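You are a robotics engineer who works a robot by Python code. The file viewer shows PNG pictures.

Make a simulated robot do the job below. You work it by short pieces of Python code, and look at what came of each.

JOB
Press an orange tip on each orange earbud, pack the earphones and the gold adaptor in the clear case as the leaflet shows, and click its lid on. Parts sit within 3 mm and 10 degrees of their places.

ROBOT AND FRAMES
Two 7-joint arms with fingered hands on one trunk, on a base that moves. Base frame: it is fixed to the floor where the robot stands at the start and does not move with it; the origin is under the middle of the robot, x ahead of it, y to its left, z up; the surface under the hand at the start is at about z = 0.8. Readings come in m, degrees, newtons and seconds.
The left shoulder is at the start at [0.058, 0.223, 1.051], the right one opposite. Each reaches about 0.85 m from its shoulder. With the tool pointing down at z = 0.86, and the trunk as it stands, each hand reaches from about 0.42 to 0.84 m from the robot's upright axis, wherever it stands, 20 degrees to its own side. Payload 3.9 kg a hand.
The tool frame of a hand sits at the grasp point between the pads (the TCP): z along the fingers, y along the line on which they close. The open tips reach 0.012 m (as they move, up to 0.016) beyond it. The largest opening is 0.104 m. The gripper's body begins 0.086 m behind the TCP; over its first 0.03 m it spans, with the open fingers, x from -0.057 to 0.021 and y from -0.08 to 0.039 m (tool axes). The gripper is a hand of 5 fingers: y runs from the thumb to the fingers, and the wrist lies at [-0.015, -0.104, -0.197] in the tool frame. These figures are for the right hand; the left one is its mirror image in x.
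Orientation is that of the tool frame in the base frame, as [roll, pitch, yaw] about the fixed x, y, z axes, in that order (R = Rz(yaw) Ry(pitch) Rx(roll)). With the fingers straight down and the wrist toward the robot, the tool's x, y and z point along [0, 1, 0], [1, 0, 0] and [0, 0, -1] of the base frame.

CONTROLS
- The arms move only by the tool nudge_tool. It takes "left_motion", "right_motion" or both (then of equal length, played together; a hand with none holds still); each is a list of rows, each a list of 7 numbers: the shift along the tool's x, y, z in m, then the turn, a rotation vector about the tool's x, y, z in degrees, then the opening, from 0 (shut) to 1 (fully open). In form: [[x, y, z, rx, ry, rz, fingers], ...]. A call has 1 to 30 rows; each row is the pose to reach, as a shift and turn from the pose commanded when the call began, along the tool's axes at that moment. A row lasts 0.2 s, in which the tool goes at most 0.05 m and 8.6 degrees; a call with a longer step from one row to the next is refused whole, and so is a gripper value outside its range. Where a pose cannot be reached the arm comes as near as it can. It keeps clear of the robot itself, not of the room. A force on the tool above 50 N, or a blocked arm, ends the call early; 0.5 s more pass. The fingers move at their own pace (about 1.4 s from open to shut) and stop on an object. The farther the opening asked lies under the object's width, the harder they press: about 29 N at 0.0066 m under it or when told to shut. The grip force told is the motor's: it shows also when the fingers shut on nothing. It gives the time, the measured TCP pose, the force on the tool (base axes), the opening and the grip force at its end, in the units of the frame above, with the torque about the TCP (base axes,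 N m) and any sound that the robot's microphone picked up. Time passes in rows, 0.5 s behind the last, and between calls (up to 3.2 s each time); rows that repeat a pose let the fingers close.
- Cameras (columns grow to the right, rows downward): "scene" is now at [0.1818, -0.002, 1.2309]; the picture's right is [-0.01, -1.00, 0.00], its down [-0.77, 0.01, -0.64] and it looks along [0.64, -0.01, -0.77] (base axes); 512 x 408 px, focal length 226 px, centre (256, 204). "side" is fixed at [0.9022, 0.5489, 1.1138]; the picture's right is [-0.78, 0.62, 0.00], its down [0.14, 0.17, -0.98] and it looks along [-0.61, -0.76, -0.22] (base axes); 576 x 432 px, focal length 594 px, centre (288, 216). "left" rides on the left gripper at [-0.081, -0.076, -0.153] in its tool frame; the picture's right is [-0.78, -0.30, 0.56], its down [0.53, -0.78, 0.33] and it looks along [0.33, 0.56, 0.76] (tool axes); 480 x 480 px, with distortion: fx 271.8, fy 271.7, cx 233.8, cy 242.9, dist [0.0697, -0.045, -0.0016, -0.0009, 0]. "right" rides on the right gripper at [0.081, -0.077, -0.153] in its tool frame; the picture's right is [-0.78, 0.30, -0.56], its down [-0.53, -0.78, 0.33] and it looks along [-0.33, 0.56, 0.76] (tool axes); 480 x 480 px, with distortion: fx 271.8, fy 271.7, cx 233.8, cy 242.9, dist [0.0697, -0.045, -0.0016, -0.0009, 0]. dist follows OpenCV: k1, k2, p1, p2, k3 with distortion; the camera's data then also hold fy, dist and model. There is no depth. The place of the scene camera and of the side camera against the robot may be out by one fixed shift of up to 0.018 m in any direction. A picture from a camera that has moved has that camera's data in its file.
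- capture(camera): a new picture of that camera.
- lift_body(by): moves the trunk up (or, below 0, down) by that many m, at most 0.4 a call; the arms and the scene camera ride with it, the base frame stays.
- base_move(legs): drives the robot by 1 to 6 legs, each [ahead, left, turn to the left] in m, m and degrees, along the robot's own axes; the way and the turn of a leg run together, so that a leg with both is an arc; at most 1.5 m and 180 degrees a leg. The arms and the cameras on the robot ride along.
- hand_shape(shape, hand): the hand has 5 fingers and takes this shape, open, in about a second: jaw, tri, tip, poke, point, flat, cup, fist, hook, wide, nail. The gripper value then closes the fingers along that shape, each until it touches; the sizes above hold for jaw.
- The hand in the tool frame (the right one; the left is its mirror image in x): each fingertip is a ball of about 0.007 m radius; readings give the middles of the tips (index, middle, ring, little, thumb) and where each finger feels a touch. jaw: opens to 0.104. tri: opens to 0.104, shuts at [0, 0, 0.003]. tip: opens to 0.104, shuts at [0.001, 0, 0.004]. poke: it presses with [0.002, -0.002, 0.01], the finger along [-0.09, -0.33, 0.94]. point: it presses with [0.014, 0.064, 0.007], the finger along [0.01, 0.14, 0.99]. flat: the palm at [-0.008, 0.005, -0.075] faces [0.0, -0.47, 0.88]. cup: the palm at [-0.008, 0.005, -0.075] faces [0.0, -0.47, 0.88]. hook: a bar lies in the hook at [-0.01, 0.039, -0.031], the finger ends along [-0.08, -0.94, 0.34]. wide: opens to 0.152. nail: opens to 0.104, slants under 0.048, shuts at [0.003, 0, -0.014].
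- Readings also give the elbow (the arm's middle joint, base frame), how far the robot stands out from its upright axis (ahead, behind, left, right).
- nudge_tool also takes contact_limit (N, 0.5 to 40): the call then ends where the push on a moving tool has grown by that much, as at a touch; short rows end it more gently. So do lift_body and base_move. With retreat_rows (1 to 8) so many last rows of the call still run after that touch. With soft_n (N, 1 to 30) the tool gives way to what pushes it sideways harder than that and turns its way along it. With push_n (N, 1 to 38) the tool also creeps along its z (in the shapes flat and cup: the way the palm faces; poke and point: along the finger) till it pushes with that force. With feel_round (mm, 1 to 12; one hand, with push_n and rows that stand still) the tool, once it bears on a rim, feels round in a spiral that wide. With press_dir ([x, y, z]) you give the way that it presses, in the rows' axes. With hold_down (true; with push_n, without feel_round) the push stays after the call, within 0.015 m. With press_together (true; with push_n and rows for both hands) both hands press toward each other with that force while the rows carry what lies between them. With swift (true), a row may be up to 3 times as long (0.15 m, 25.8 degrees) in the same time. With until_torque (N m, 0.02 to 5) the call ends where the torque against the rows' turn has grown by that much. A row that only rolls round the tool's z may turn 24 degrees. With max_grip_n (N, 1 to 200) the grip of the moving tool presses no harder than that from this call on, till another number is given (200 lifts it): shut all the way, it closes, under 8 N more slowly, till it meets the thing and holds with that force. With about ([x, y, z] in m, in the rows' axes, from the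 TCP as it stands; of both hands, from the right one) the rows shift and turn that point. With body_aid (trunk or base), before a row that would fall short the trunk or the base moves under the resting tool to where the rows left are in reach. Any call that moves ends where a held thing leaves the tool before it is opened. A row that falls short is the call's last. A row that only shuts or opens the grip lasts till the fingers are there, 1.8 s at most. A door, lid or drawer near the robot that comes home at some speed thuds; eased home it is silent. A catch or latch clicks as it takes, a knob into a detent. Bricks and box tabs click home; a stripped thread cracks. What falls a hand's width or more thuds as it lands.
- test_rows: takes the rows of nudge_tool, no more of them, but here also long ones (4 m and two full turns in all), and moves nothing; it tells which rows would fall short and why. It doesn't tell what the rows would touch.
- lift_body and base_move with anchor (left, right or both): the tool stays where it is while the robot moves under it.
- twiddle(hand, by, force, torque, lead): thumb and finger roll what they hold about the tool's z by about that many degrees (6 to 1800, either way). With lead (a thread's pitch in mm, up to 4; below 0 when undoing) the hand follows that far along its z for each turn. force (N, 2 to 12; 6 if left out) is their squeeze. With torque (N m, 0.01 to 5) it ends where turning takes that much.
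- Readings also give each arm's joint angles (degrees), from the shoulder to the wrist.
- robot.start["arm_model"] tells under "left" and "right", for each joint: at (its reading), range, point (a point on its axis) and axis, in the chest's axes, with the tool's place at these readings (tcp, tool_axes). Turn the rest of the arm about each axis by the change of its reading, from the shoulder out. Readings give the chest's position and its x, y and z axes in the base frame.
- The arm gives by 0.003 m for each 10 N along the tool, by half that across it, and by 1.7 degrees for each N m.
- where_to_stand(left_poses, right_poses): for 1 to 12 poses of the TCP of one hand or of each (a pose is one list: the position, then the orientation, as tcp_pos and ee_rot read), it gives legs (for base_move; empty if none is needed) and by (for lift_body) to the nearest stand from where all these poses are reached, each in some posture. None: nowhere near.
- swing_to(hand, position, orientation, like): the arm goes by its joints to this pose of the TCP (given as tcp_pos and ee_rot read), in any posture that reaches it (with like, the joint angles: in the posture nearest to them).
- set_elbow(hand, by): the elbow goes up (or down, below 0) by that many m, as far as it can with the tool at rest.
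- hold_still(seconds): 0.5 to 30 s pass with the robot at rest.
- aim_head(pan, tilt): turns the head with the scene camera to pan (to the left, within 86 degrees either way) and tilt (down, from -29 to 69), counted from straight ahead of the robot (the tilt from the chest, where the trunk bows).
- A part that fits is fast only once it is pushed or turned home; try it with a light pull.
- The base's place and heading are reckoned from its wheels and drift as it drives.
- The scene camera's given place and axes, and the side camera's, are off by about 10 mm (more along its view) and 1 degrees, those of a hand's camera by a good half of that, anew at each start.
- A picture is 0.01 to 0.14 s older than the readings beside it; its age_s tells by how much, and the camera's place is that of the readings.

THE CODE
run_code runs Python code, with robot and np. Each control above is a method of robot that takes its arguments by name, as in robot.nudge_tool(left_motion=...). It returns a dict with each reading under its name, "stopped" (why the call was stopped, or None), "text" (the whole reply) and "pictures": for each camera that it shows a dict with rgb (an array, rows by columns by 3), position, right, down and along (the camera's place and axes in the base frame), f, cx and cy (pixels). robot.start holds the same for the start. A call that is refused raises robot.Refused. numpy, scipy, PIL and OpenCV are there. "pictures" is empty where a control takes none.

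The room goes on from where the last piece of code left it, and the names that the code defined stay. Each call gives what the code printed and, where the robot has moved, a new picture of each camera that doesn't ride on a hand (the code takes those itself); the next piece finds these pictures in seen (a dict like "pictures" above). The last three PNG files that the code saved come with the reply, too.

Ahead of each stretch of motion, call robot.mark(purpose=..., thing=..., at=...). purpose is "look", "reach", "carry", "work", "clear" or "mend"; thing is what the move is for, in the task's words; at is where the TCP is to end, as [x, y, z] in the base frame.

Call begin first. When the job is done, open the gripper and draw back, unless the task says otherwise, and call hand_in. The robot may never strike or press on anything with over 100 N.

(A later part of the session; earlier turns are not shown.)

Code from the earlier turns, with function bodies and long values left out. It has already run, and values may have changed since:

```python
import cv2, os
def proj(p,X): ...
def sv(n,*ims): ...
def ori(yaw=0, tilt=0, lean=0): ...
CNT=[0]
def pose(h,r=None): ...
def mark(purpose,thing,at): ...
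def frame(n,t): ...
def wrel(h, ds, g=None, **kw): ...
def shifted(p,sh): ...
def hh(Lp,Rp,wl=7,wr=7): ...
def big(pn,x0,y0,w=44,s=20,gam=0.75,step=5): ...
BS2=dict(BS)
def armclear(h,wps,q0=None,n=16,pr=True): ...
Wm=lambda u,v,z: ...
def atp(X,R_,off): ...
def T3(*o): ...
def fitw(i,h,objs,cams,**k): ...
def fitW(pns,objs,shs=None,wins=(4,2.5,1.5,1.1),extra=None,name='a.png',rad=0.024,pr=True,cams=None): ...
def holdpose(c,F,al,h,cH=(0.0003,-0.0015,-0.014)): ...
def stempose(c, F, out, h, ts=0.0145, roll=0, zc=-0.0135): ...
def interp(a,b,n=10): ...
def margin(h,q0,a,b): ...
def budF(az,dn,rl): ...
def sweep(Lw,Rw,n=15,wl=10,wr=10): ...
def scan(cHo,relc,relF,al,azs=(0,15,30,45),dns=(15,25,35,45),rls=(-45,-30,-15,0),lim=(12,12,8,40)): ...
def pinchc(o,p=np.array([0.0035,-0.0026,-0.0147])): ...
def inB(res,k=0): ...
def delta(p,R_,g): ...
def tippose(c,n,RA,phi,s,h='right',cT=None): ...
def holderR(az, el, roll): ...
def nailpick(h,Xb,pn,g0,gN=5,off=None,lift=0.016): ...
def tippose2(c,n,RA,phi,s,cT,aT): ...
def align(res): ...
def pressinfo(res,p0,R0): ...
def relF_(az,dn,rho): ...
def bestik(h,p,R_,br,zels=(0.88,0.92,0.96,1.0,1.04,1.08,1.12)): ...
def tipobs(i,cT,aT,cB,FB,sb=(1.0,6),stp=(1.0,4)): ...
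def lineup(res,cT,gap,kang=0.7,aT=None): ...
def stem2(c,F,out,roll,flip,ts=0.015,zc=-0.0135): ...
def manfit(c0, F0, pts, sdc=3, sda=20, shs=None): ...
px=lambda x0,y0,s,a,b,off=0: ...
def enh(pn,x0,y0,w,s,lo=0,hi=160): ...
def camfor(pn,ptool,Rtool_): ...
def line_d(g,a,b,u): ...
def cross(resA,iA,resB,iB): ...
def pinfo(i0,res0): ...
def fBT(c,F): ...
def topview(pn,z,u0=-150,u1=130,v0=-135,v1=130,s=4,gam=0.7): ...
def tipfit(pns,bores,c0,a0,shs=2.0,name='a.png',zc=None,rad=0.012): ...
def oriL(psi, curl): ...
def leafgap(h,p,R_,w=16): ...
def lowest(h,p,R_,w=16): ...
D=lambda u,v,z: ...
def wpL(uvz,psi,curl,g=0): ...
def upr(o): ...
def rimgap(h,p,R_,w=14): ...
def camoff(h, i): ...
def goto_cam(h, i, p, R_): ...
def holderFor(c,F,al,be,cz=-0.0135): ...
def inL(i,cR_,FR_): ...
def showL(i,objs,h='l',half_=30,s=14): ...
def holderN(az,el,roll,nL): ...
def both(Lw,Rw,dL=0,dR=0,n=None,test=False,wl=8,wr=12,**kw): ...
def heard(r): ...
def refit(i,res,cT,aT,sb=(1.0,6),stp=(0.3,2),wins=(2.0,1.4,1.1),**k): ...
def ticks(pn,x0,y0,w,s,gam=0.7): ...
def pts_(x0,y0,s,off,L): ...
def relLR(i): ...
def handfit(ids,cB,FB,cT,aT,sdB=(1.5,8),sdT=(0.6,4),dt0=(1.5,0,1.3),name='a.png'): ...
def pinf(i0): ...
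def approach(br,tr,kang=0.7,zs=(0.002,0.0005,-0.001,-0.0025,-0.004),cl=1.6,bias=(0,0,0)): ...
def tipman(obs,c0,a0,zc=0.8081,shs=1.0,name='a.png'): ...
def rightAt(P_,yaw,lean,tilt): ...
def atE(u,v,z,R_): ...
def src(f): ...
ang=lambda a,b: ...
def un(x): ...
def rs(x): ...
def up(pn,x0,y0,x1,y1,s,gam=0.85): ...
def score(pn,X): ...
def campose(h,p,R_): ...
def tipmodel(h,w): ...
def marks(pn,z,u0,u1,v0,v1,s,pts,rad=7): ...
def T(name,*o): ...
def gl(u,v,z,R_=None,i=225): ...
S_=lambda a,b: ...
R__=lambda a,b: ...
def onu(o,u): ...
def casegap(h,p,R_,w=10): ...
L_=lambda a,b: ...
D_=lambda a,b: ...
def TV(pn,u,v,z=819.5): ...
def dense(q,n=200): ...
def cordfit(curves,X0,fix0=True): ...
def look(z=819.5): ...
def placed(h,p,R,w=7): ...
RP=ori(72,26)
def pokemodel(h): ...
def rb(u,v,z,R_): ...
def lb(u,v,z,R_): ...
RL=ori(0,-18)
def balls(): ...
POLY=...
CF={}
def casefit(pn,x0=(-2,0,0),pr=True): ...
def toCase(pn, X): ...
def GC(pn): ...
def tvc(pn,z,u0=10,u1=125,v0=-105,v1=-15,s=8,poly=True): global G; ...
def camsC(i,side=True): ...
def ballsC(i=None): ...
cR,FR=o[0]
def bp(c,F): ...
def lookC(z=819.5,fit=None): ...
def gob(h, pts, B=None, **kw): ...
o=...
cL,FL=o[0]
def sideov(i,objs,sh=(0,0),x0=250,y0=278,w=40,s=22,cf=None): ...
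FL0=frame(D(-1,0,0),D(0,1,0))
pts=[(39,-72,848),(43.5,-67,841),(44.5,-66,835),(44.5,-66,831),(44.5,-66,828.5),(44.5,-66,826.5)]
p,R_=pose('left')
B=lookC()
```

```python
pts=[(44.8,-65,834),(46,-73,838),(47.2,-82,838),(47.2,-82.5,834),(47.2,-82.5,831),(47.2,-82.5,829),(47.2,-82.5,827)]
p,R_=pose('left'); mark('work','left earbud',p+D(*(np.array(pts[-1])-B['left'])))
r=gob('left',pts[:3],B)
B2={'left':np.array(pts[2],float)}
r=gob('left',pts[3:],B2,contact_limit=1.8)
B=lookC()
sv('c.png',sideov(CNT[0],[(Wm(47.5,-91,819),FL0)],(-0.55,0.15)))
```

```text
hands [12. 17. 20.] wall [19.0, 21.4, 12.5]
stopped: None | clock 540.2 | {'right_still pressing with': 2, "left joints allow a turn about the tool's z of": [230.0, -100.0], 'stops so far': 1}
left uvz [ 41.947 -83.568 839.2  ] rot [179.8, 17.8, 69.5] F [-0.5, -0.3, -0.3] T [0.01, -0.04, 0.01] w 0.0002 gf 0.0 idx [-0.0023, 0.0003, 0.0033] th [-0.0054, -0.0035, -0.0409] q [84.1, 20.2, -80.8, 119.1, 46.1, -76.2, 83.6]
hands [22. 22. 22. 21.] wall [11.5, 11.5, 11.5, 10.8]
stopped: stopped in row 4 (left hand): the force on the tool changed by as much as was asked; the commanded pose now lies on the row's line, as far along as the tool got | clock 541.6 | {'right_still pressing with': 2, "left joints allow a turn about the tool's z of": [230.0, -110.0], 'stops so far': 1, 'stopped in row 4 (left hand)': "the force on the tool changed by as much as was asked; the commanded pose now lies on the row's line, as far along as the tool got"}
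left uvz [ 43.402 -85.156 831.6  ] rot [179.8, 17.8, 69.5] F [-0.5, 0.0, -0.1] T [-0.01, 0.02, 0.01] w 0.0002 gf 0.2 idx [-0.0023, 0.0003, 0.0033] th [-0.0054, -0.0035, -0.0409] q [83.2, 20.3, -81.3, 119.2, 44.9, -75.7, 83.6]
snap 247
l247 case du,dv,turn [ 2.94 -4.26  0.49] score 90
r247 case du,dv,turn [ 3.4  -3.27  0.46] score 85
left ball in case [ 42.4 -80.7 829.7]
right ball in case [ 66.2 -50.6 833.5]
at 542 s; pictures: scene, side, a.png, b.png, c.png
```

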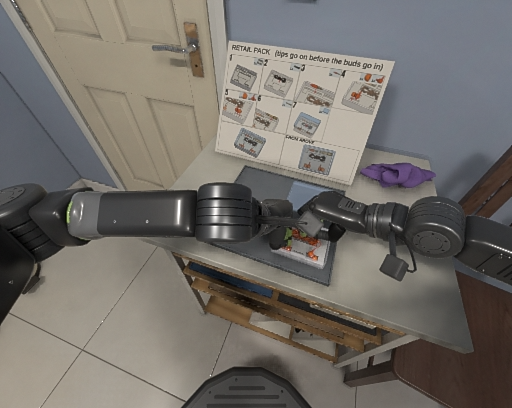

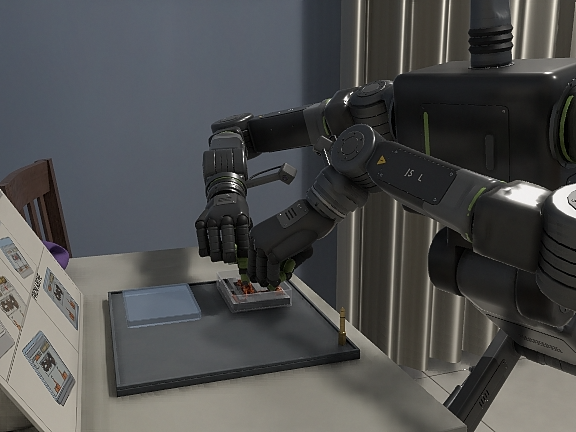

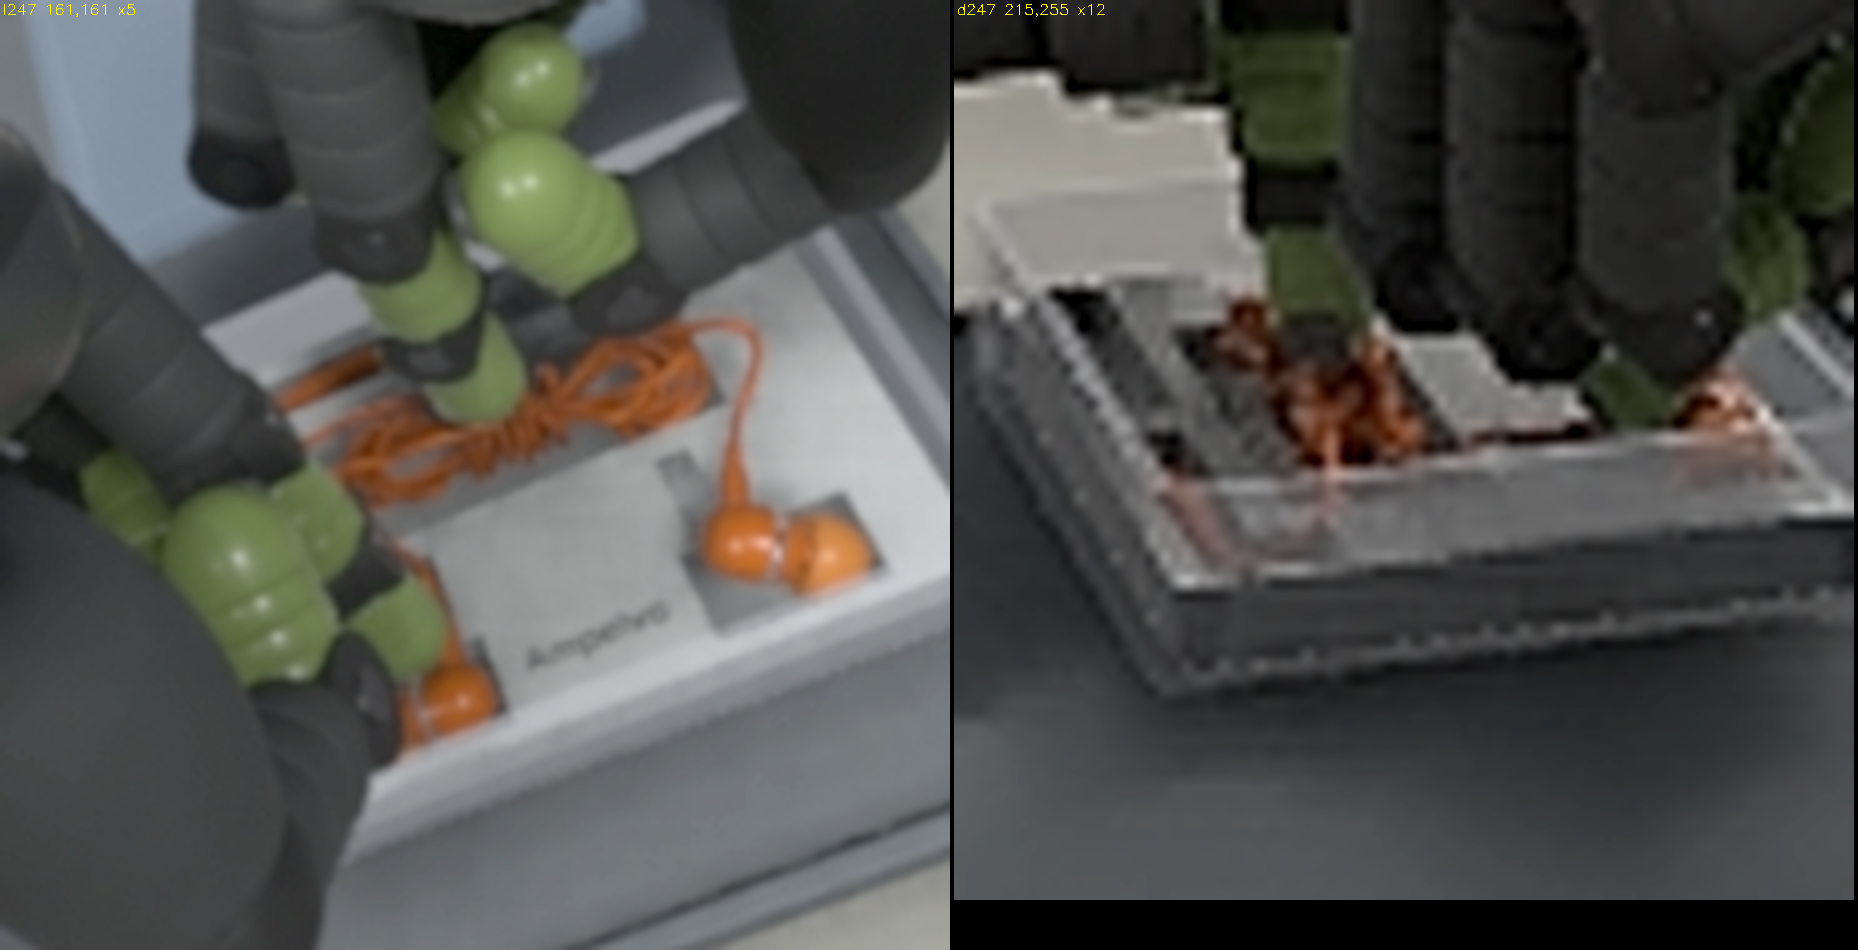

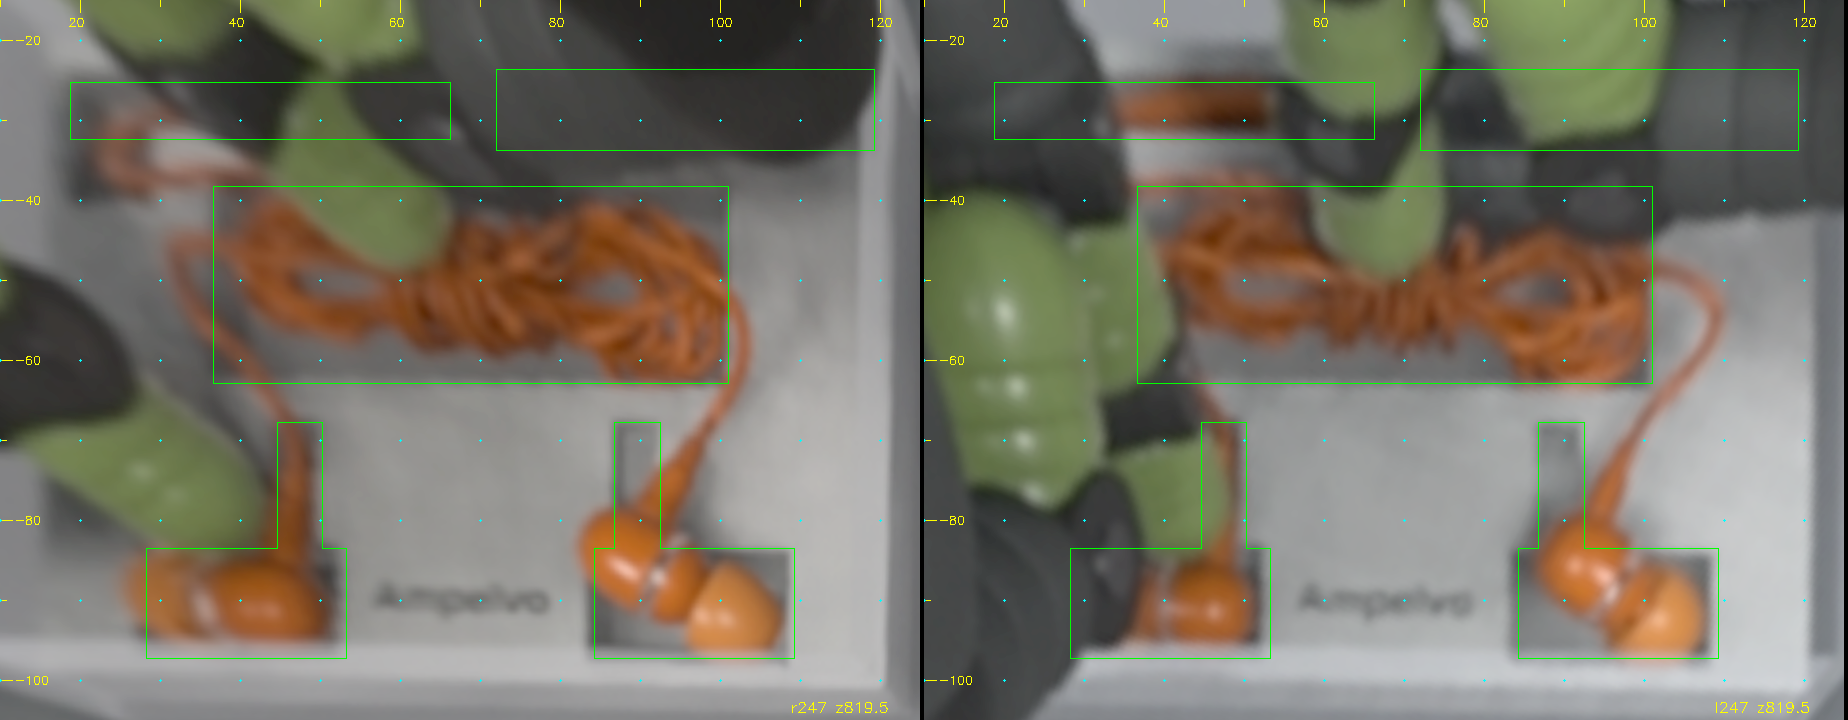

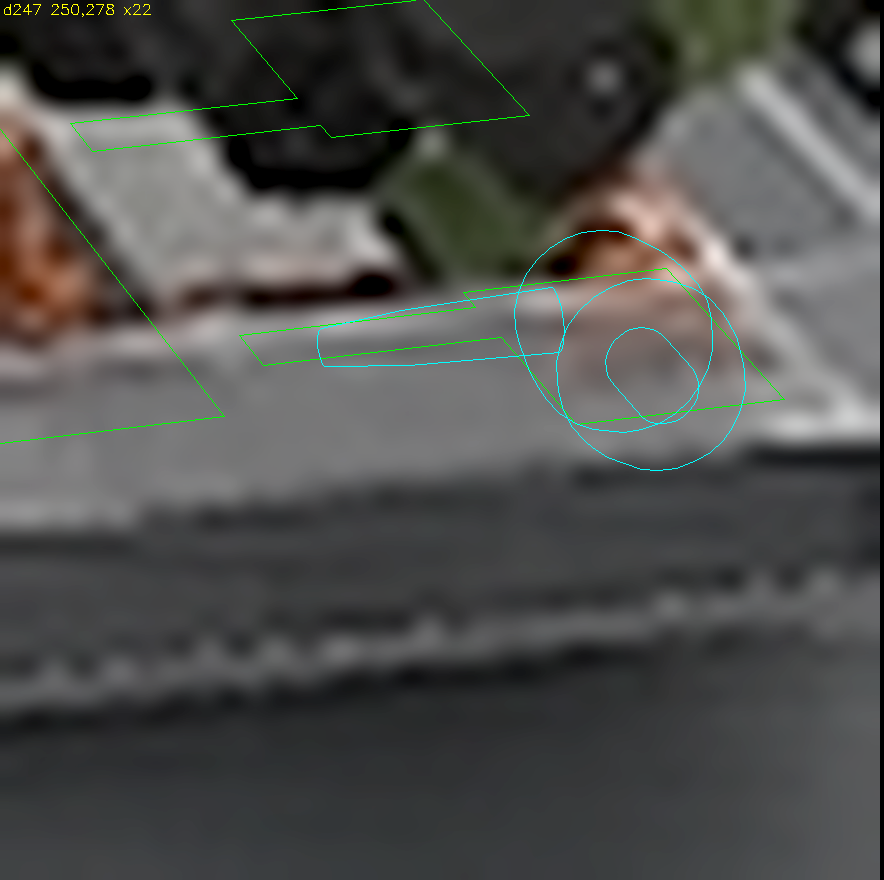

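```python
def cw(u,v,z,i=None):  # case frame -> tray frame (mean of the last two hand pictures)
    i=i or CNT[0]; x=(CF['l%d'%i]+CF['r%d'%i])/2; return (u+x[0],v+x[1],z)
RP2=ori(72,10)
pl,_=pose('left'); pr_,_=pose('right')
Lw=[(pl+D(0,0,10),RL,1.0),lb(*cw(22,-84,862),RL)]
Rw=[(pr_+D(0,0,12),RP,1.0),rb(*cw(90,-64,852),ori(72,17)),rb(*cw(106,-77,845),RP2)]
w=rb(*cw(104,-77,827.5),RP2); print(casegap('right',w[0]-D(3.2,-3.7,0),RP2)); armclear('right',Rw+[w])
both(Lw,Rw,n=8,test=True)
```

```text
(10.9, 1.0, 'index')
right forearm-table min 121 (row 0) end 151 | margin min 9 end 10 | elbow z end 1.009 [ 75.  72. -73. 134.  74. -44.  13.]
8 hands [20, 22, 27, 32, 39, 44, 48, 52] Lindex-Rindex
env [-6, -1, 2, 7, 11, 8, 6, 4]
every row is in reach
at 542 s; pictures: scene, side
```

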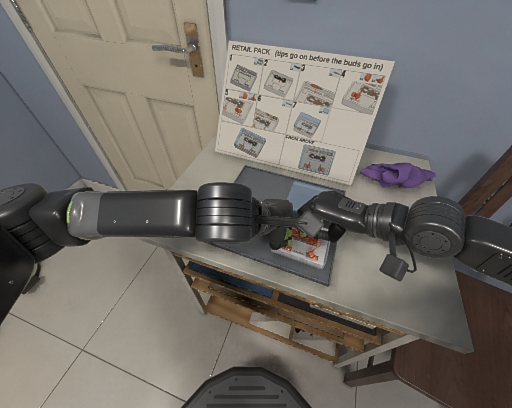

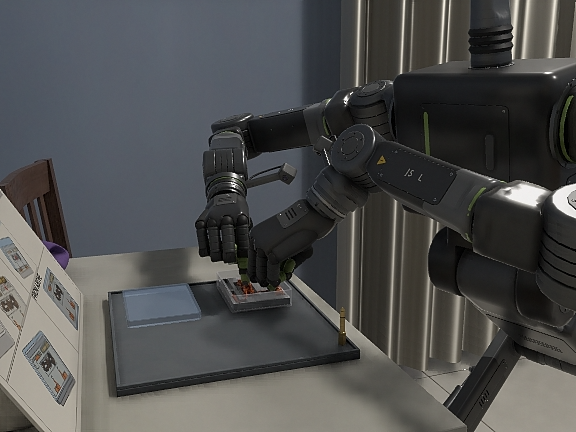

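```python
RP2=ori(88,12)
Rw=[(pr_+D(0,0,12),RP,1.0),rb(*cw(90,-64,852),ori(80,19)),rb(*cw(106,-77,845),RP2)]
w=rb(*cw(104,-77,827.5),RP2); print(casegap('right',w[0]-D(3.2,-3.7,0),RP2)); armclear('right',Rw+[w])
mark('reach','right earbud',Rw[-1][0])
r=both(Lw,Rw,n=8)
B=lookC(); i=CNT[0]
def budfit(i,side,name='c.png',c=None,F=None):
    if c is None: c,F=(Wm(47.5,-90.5,820),frame(D(-1,0,0.0),D(0,1,0.05))) if side=='L' else (Wm(90,-90.5,820),frame(D(1,0,0.0),D(0,1,0.05)))
    o=fitW(['l%d'%i,'r%d'%i],[(fBT,c,F,3,20)],cams=camsC(i,False),shs=[0.4,0.4],name=name); bp(*o[0]); return o[0]
cL,FL=budfit(i,'L',None); cR,FR=budfit(i,'R',None,cR,FR)
FR0=frame(D(1,0,0),D(0,1,0))
cf=(CF['l%d'%i]+CF['r%d'%i])/2
sv('c.png',sideov(i,[(Wm(47.5,-91,819),FL0),(Wm(89.7,-91,819),FR0)],(-0.55,0.15),250,268,44,20,cf=cf+[0,0.6,0]))
```

```text
(10.9, 1.0, 'index')
right forearm-table min 122 (row 0) end 148 | margin min 15 end 16 | elbow z end 1.008 [ 75.  72. -73. 128.  95. -42. -19.]
stopped: None | clock 543.7 | {"left joints allow a turn about the tool's z of": [230.0, -110.0], "right joints allow a turn about the tool's z of": [50.0, -190.0], 'stops so far': 1}
left uvz [ 18.997 -89.033 864.9  ] rot [179.9, 18.1, 69.2] F [-0.4, 0.0, -0.1] T [0.03, -0.05, 0.01] w 0.0002 gf 0.1 idx [-0.0023, 0.0003, 0.0033] th [-0.0054, -0.0035, -0.0409] q [86.1, 24.2, -77.1, 121.4, 51.3, -76.7, 80.7]
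right uvz [109.669 -79.465 847.1  ] rot [168.0, -0.3, 157.1] F [0.7, 0.0, -0.4] T [0.02, 0.0, -0.03] w 0.0 gf 0.1 idx [0.0022, 0.0003, 0.0035] th [0.0054, -0.0029, -0.0411] q [76.3, 72.0, -71.1, 128.9, 95.2, -44.2, -16.5]
snap 248
l248 case du,dv,turn [ 2.09 -1.61 -0.34] score 142
r248 case du,dv,turn [ 3.44 -2.68  0.29] score 63
left ball in case [ 20.7 -85.2 864. ]
right ball in case [105.6 -79.6 843.2]
  fit [ 47.1 -91.5 822.9] [[-0.97, 0.06, -0.23], [0.09, 0.99, -0.1]]
  shifts [-0.1 -0.5 -0.6 -0.2]
   17.3 0 [ 30.3 -90.4 818.9]
   12 0 [ 35.4 -90.7 820.1]
   0 0 [ 47.1 -91.5 822.9]
   -5.3 0 [ 52.2 -91.8 824.1]
   0 18.5 [ 48.7 -73.2 821. ]
  fit [ 91.5 -86.7 824. ] [[0.86, -0.42, -0.31], [0.38, 0.91, -0.19]]
  shifts [-1.3  0.2 -0.   0.3]
   17.3 0 [106.3 -93.9 818.6]
   12 0 [101.8 -91.7 820.3]
   0 0 [ 91.5 -86.7 824. ]
   -5.3 0 [ 87.  -84.4 825.6]
   0 18.5 [ 98.5 -69.9 820.5]
at 544 s; pictures: scene, side, a.png, b.png, c.png
```

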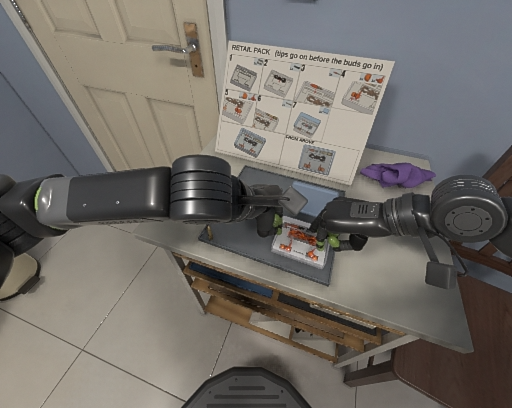

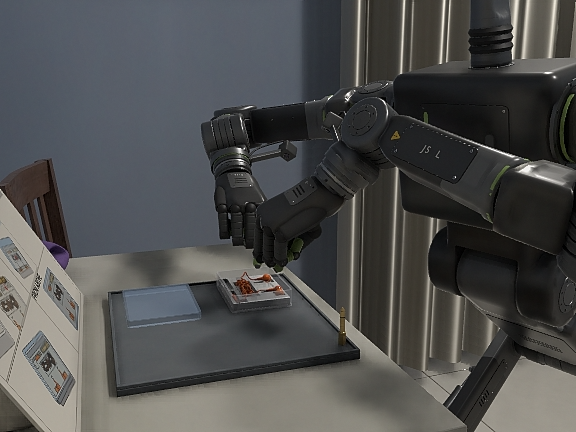

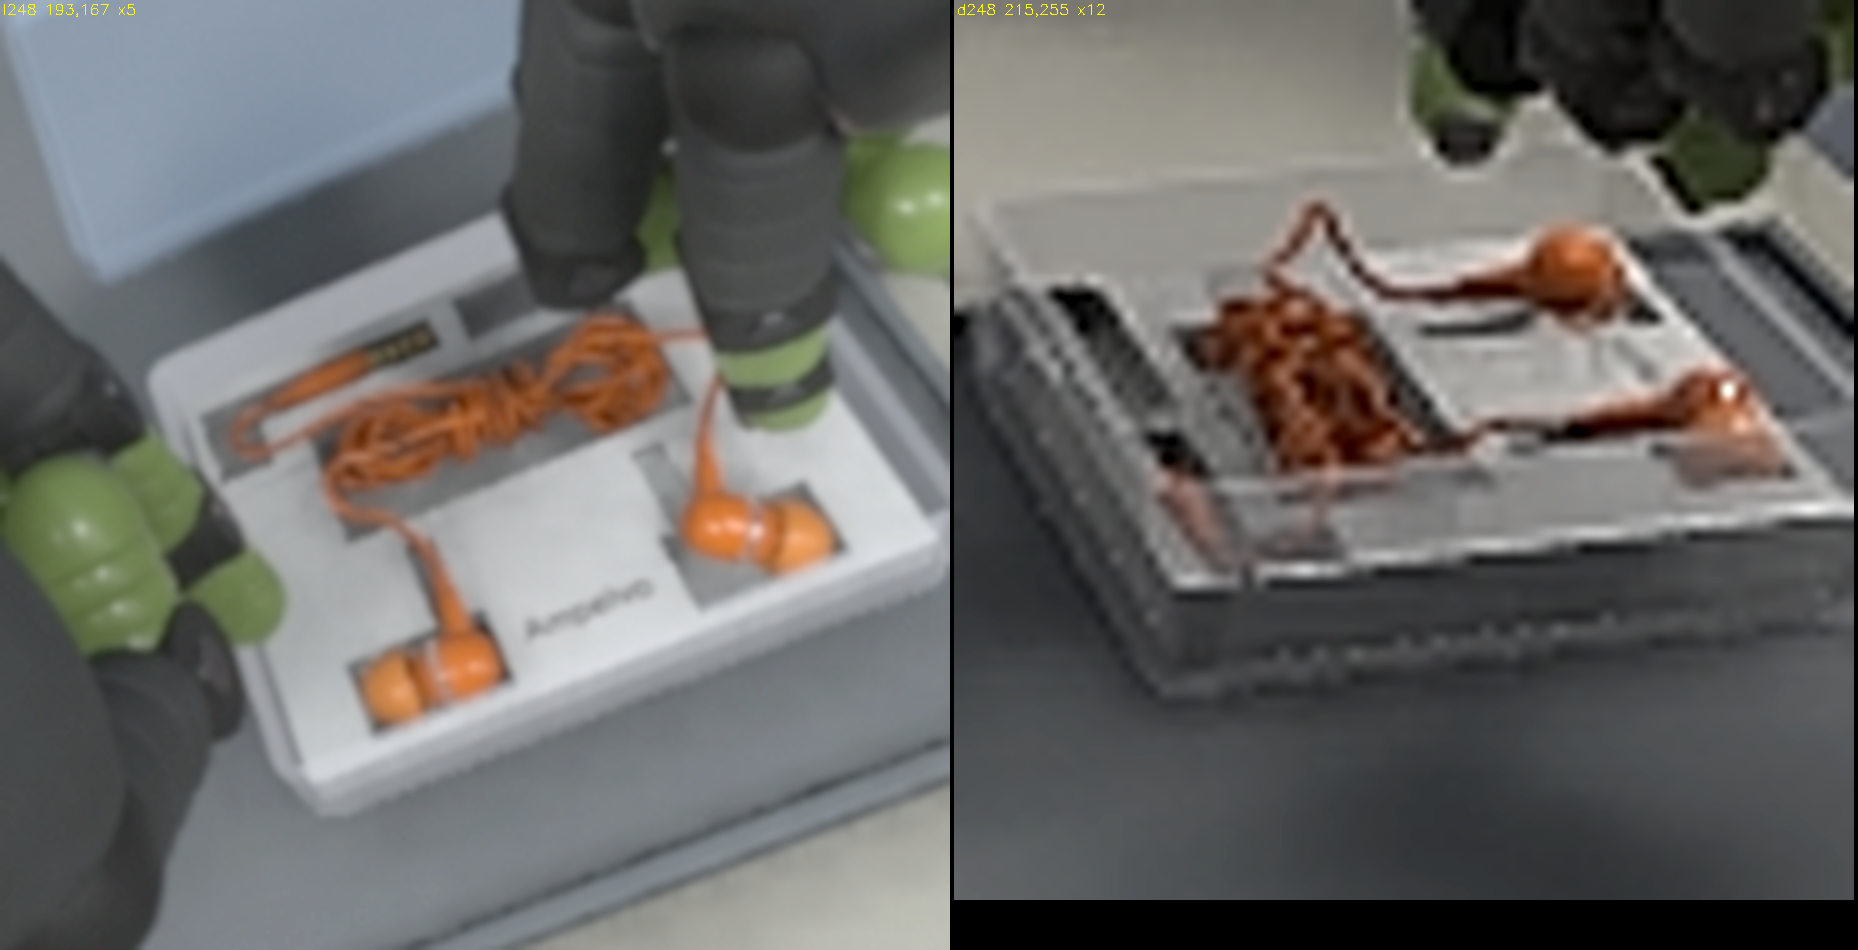

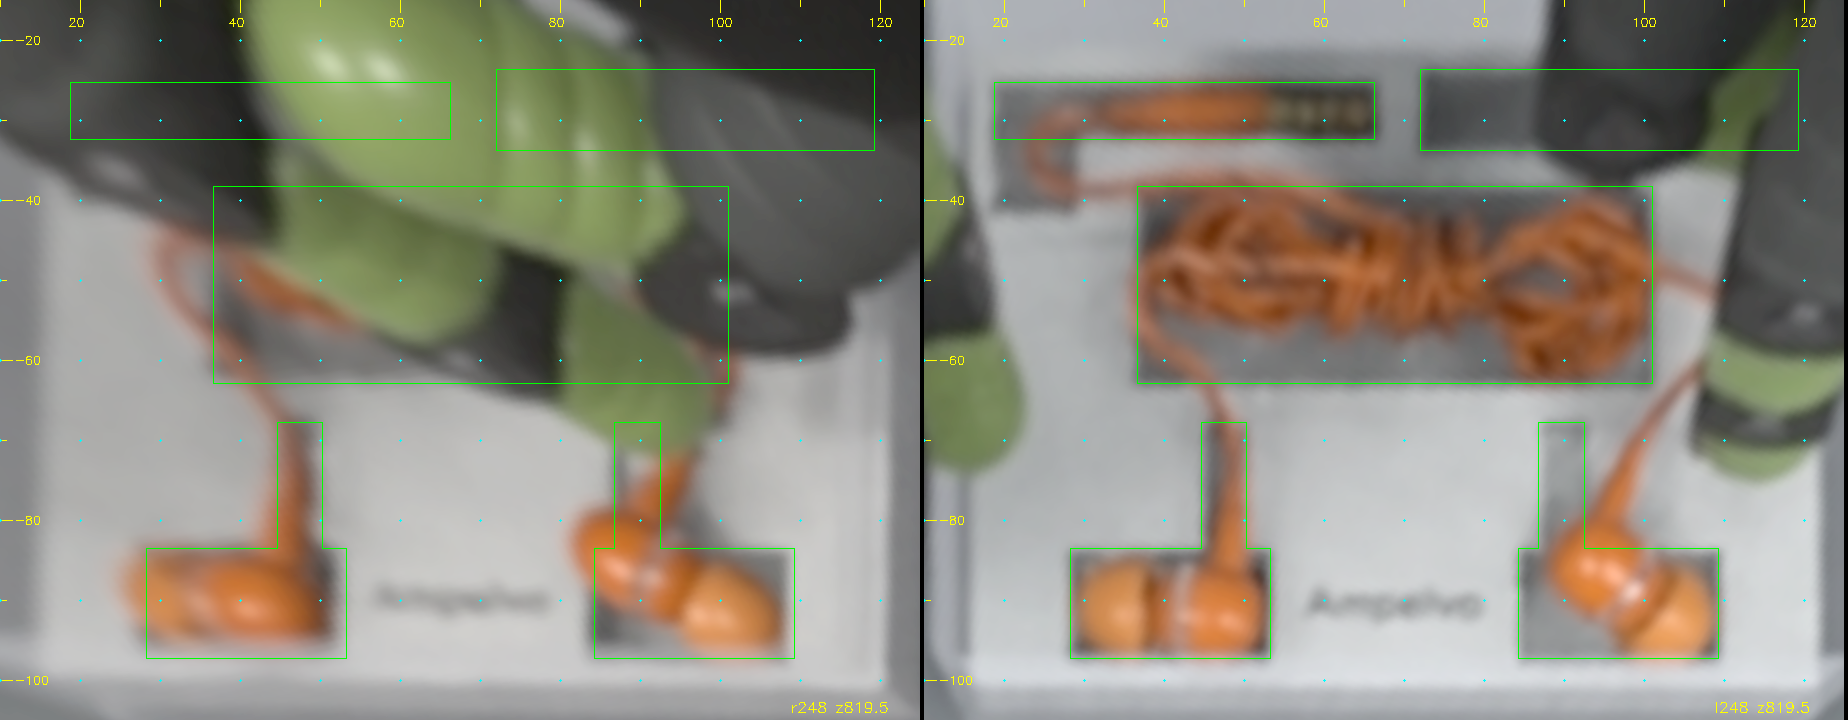

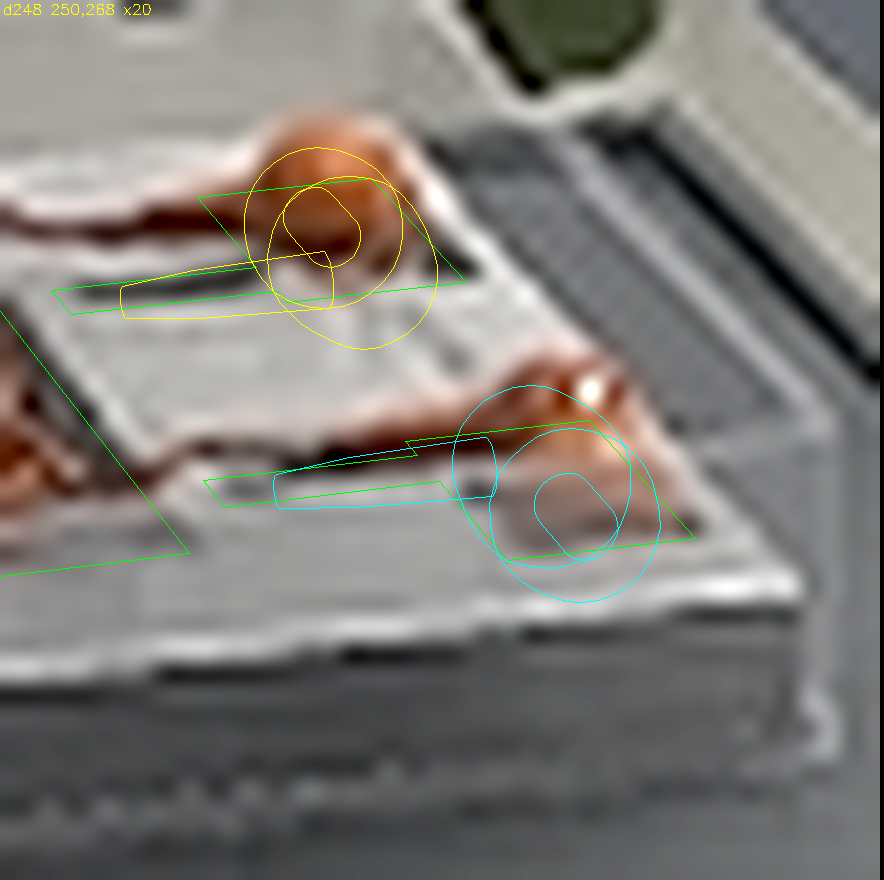

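```python
def gob(h,pts,B=None,**kw):   # ball waypoints in the case frame, as shifts from where the ball was last seen
    b=(B or ballsC())[h]; ds=[D(*(np.array(q,float)-b)) for q in pts]
    p,R_=pose(h); o='right' if h=='left' else 'left'; x=CF[[k for k in CF if k[0]==h[0]][-1]]
    gaps=[hh(*((((p+d,R_),pose(o))) if h=='left' else ((pose(o),(p+d,R_)))))[0][0] for d in ds]
    print('hands',np.round(gaps),'wall',[casegap(h,p+d-D(x[0],x[1],0),R_)[0] for d in ds])
    if kw.pop('test',False): return
    if 'mk' in kw: mark(*kw.pop('mk'),p+ds[-1])
    r=wrel(h,ds,**kw); heard(r); return r
pts=[(105.5,-77.5,838),(105,-77,832),(104,-77,828.3),(101,-77.5,827.8),(98,-78.3,827.8),(95,-79,827.8)]
r=gob('right',pts,B,contact_limit=1.5,mk=('work','right earbud'))
B=lookC(); i=CNT[0]
cR,FR=budfit(i,'R','c.png',Wm(90,-89,822),frame(D(1,-0.15,-0.2),D(0.15,1,-0.1)))
```

```text
hands [47. 46. 45. 42. 39. 36.] wall [11.2, 10.9, 11.9, 12.6, 12.4, 12.5]
stopped: None | clock 545.4 | {"right joints allow a turn about the tool's z of": [60.0, -190.0], 'stops so far': 1}
right uvz [ 98.898 -78.403 831.8  ] rot [168.0, -0.4, 157.0] F [-0.1, 0.5, -0.1] T [0.0, 0.0, -0.02] w 0.0 gf 0.1 idx [0.0022, 0.0003, 0.0035] th [0.0054, -0.0029, -0.0411] q [74.7, 69.4, -72.2, 127.9, 91.4, -42.9, -14.7]
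snap 249
l249 case du,dv,turn [ 1.94 -1.64 -0.61] score 104
r249 case du,dv,turn [ 3.7  -3.72 -1.41] score 47
left ball in case [ 21.2 -85.2 863.9]
right ball in case [ 94.4 -78.5 828.6]
  fit [ 87.3 -87.  820.3] [[0.75, -0.25, -0.61], [0.2, 0.97, -0.16]]
  shifts [-0.   1.3  0.3  0.3]
   17.3 0 [100.2 -91.3 809.7]
   12 0 [ 96.3 -90.  813. ]
   0 0 [ 87.3 -87.  820.3]
   -5.3 0 [ 83.3 -85.7 823.6]
   0 18.5 [ 90.9 -69.1 817.4]
at 546 s; pictures: scene, side, a.png, b.png, c.png
```

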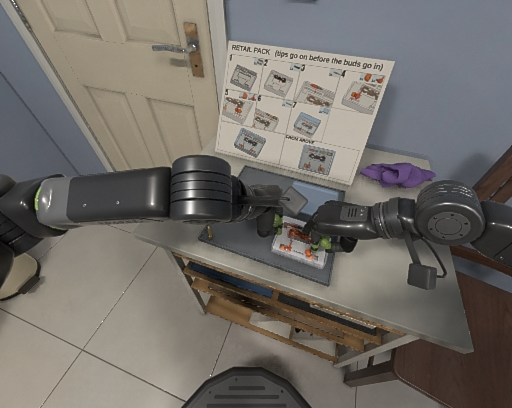

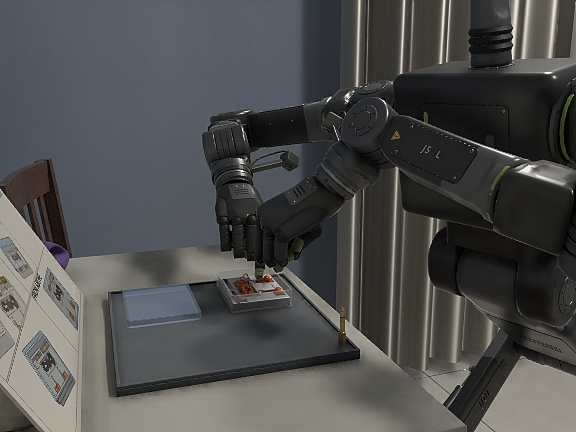

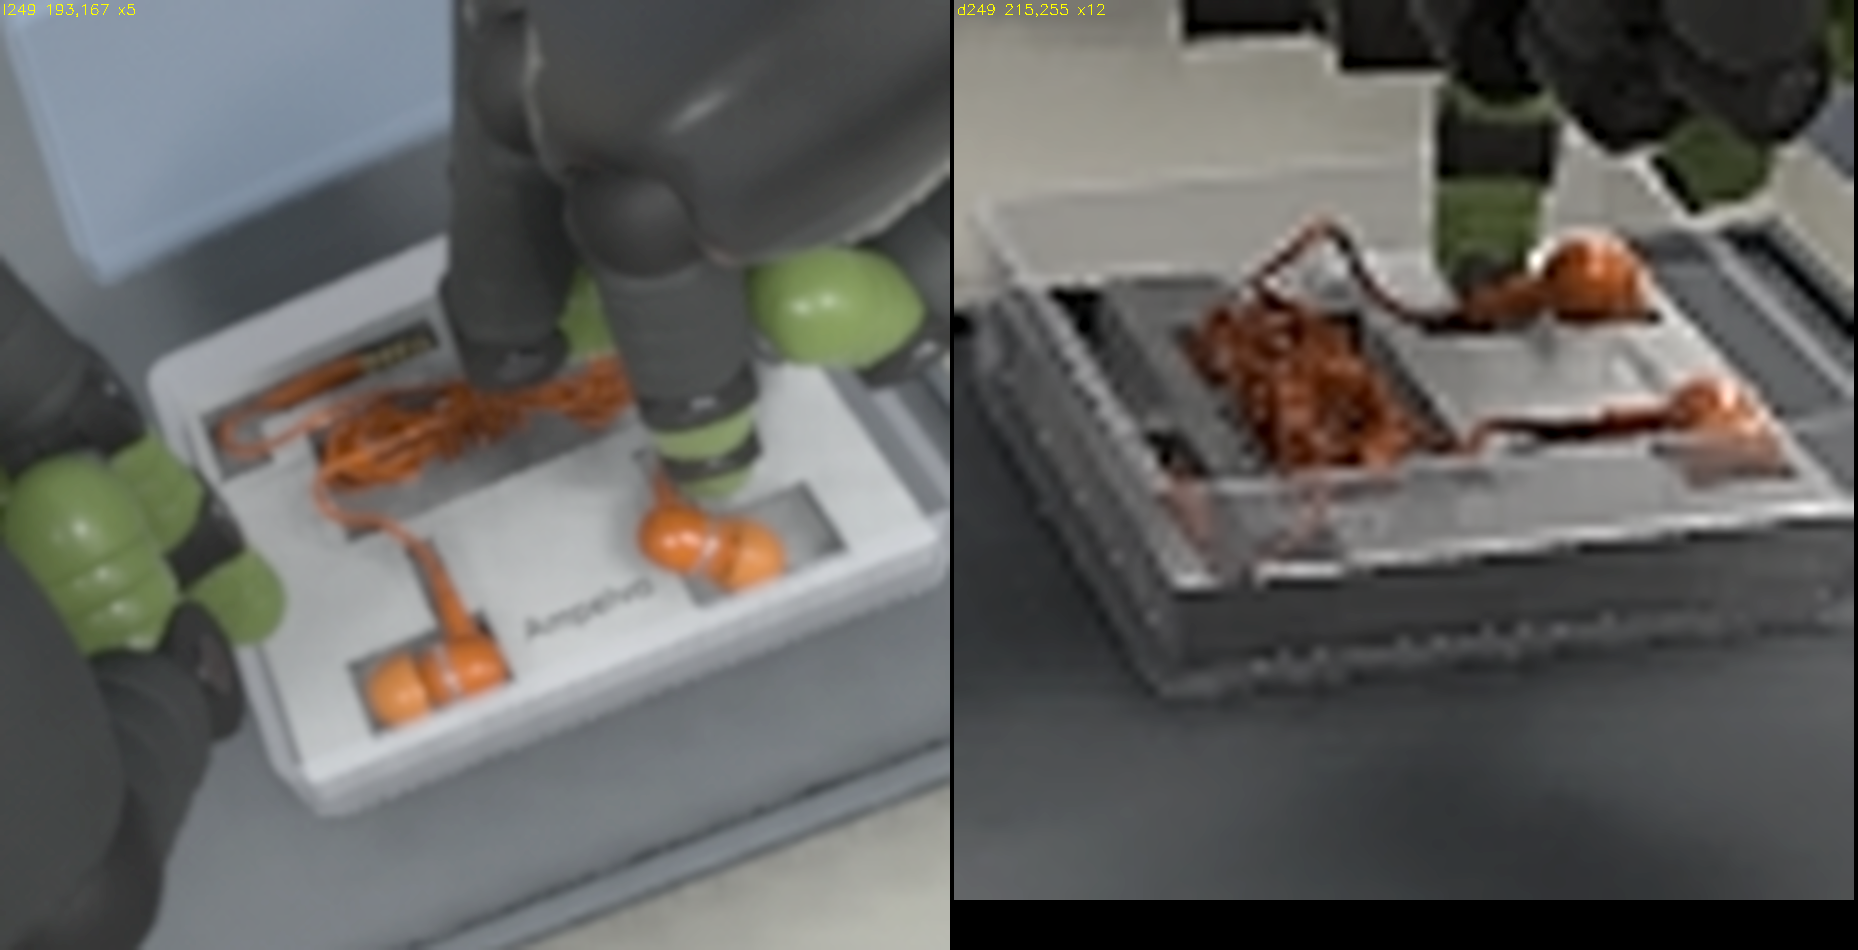

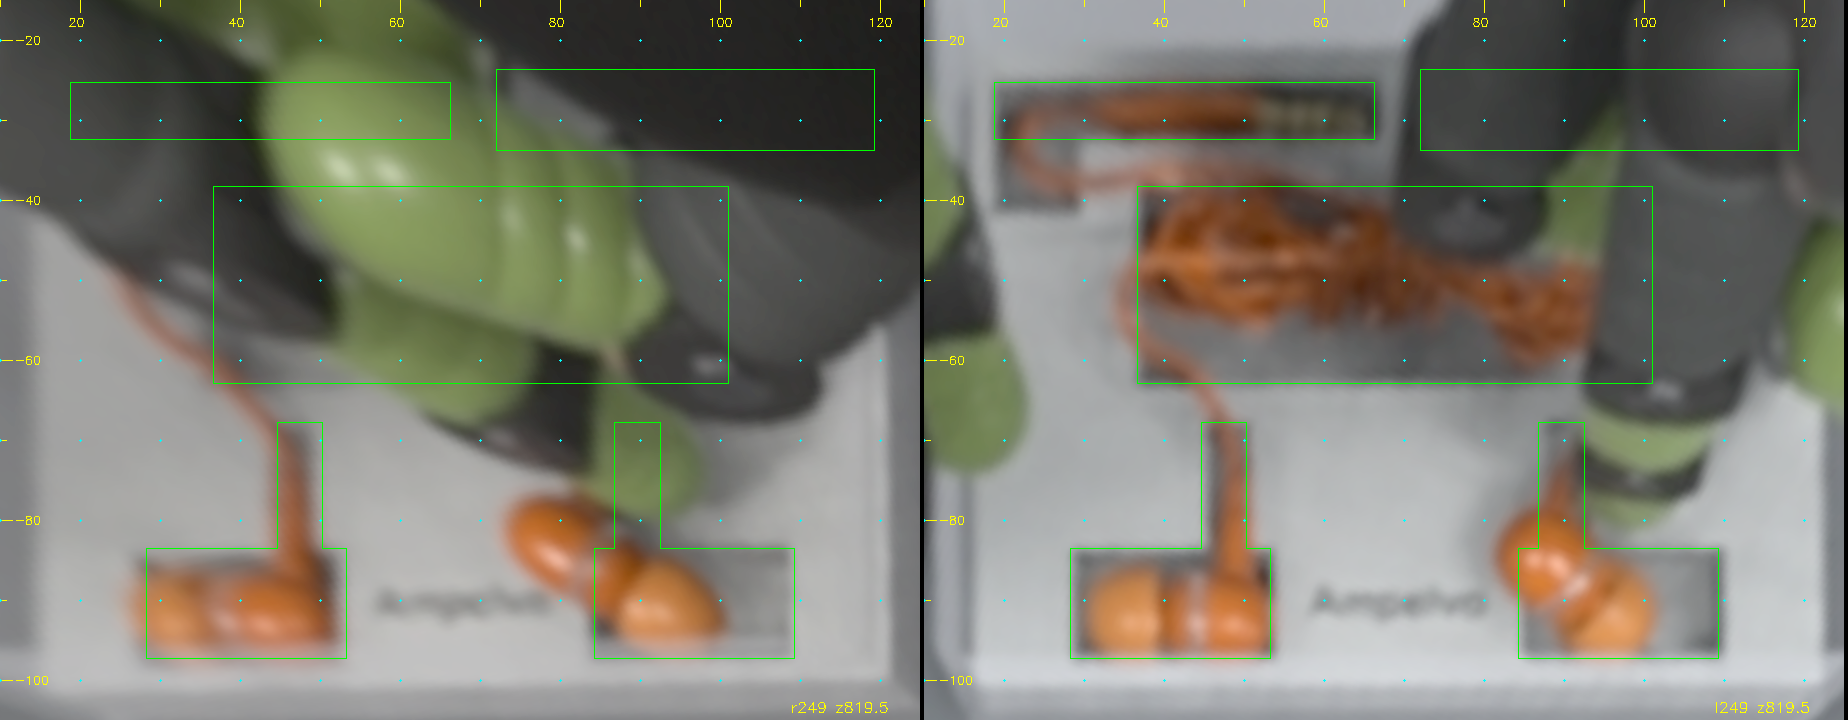

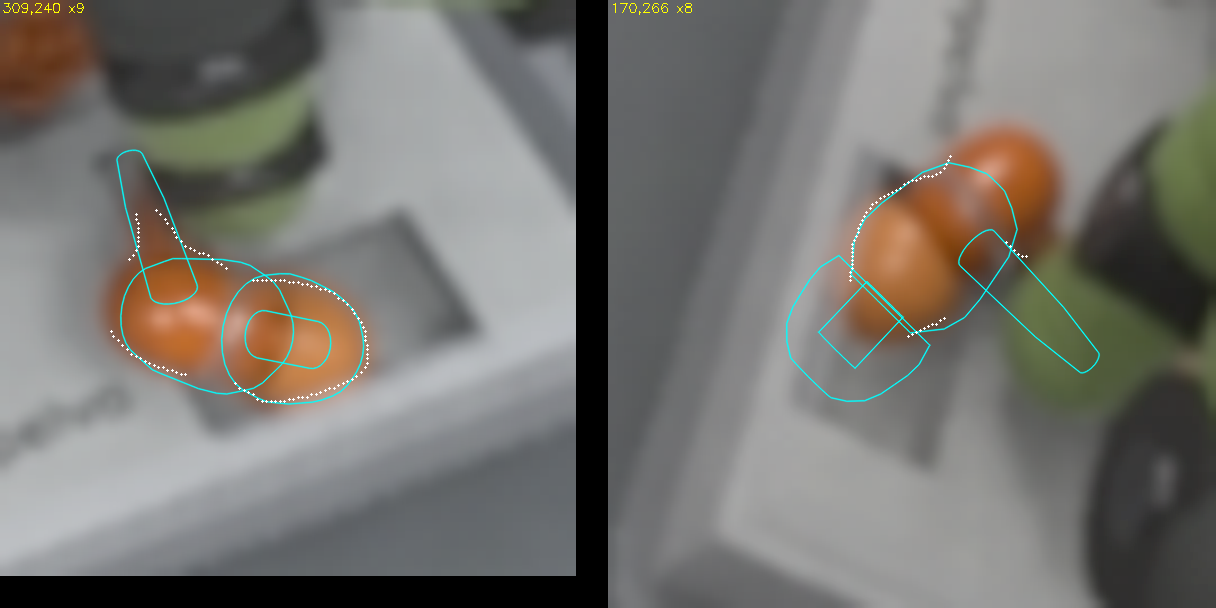

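```python
casefit('r249',(3.2,-3,0))
cR,FR=budfit(i,'R','c.png',Wm(85.5,-87.5,825.5),frame(D(0.78,-0.3,-0.55),D(0.2,0.93,-0.3)))
cL,FL=budfit(i,'L',None)
cf=np.array([2.8,-1.6,0])
sv('a.png',sideov(248,[(Wm(47.5,-91,819),FL0)],(-0.55,0.15),250,268,44,20,cf=cf+[0,-0.7,0]),sideov(249,[(Wm(47.5,-91,819),FL0),(cR,FR)],(-0.55,0.15),250,268,44,20,cf=cf+[0,-0.7,0]))
```

```text
r249 case du,dv,turn [ 3.65 -3.74 -1.42] score 47
  fit [ 84.6 -85.2 824.2] [[0.78, -0.52, -0.35], [0.3, 0.8, -0.52]]
  shifts [-2.1  0.1 -0.1  0.4]
   17.3 0 [ 98.1 -94.2 818.1]
   12 0 [ 94.  -91.4 820. ]
   0 0 [ 84.6 -85.2 824.2]
   -5.3 0 [ 80.5 -82.5 826.1]
   0 18.5 [ 90.1 -70.4 814.6]
  fit [ 48.1 -91.5 822.3] [[-0.98, 0.02, -0.19], [0.03, 1.0, -0.04]]
  shifts [-0.2 -0.4 -0.6 -0.1]
   17.3 0 [ 31.1 -91.2 818.9]
   12 0 [ 36.3 -91.3 820. ]
   0 0 [ 48.1 -91.5 822.3]
   -5.3 0 [ 53.3 -91.6 823.3]
   0 18.5 [ 48.6 -73.  821.6]
at 546 s; pictures: c.png, a.png
```

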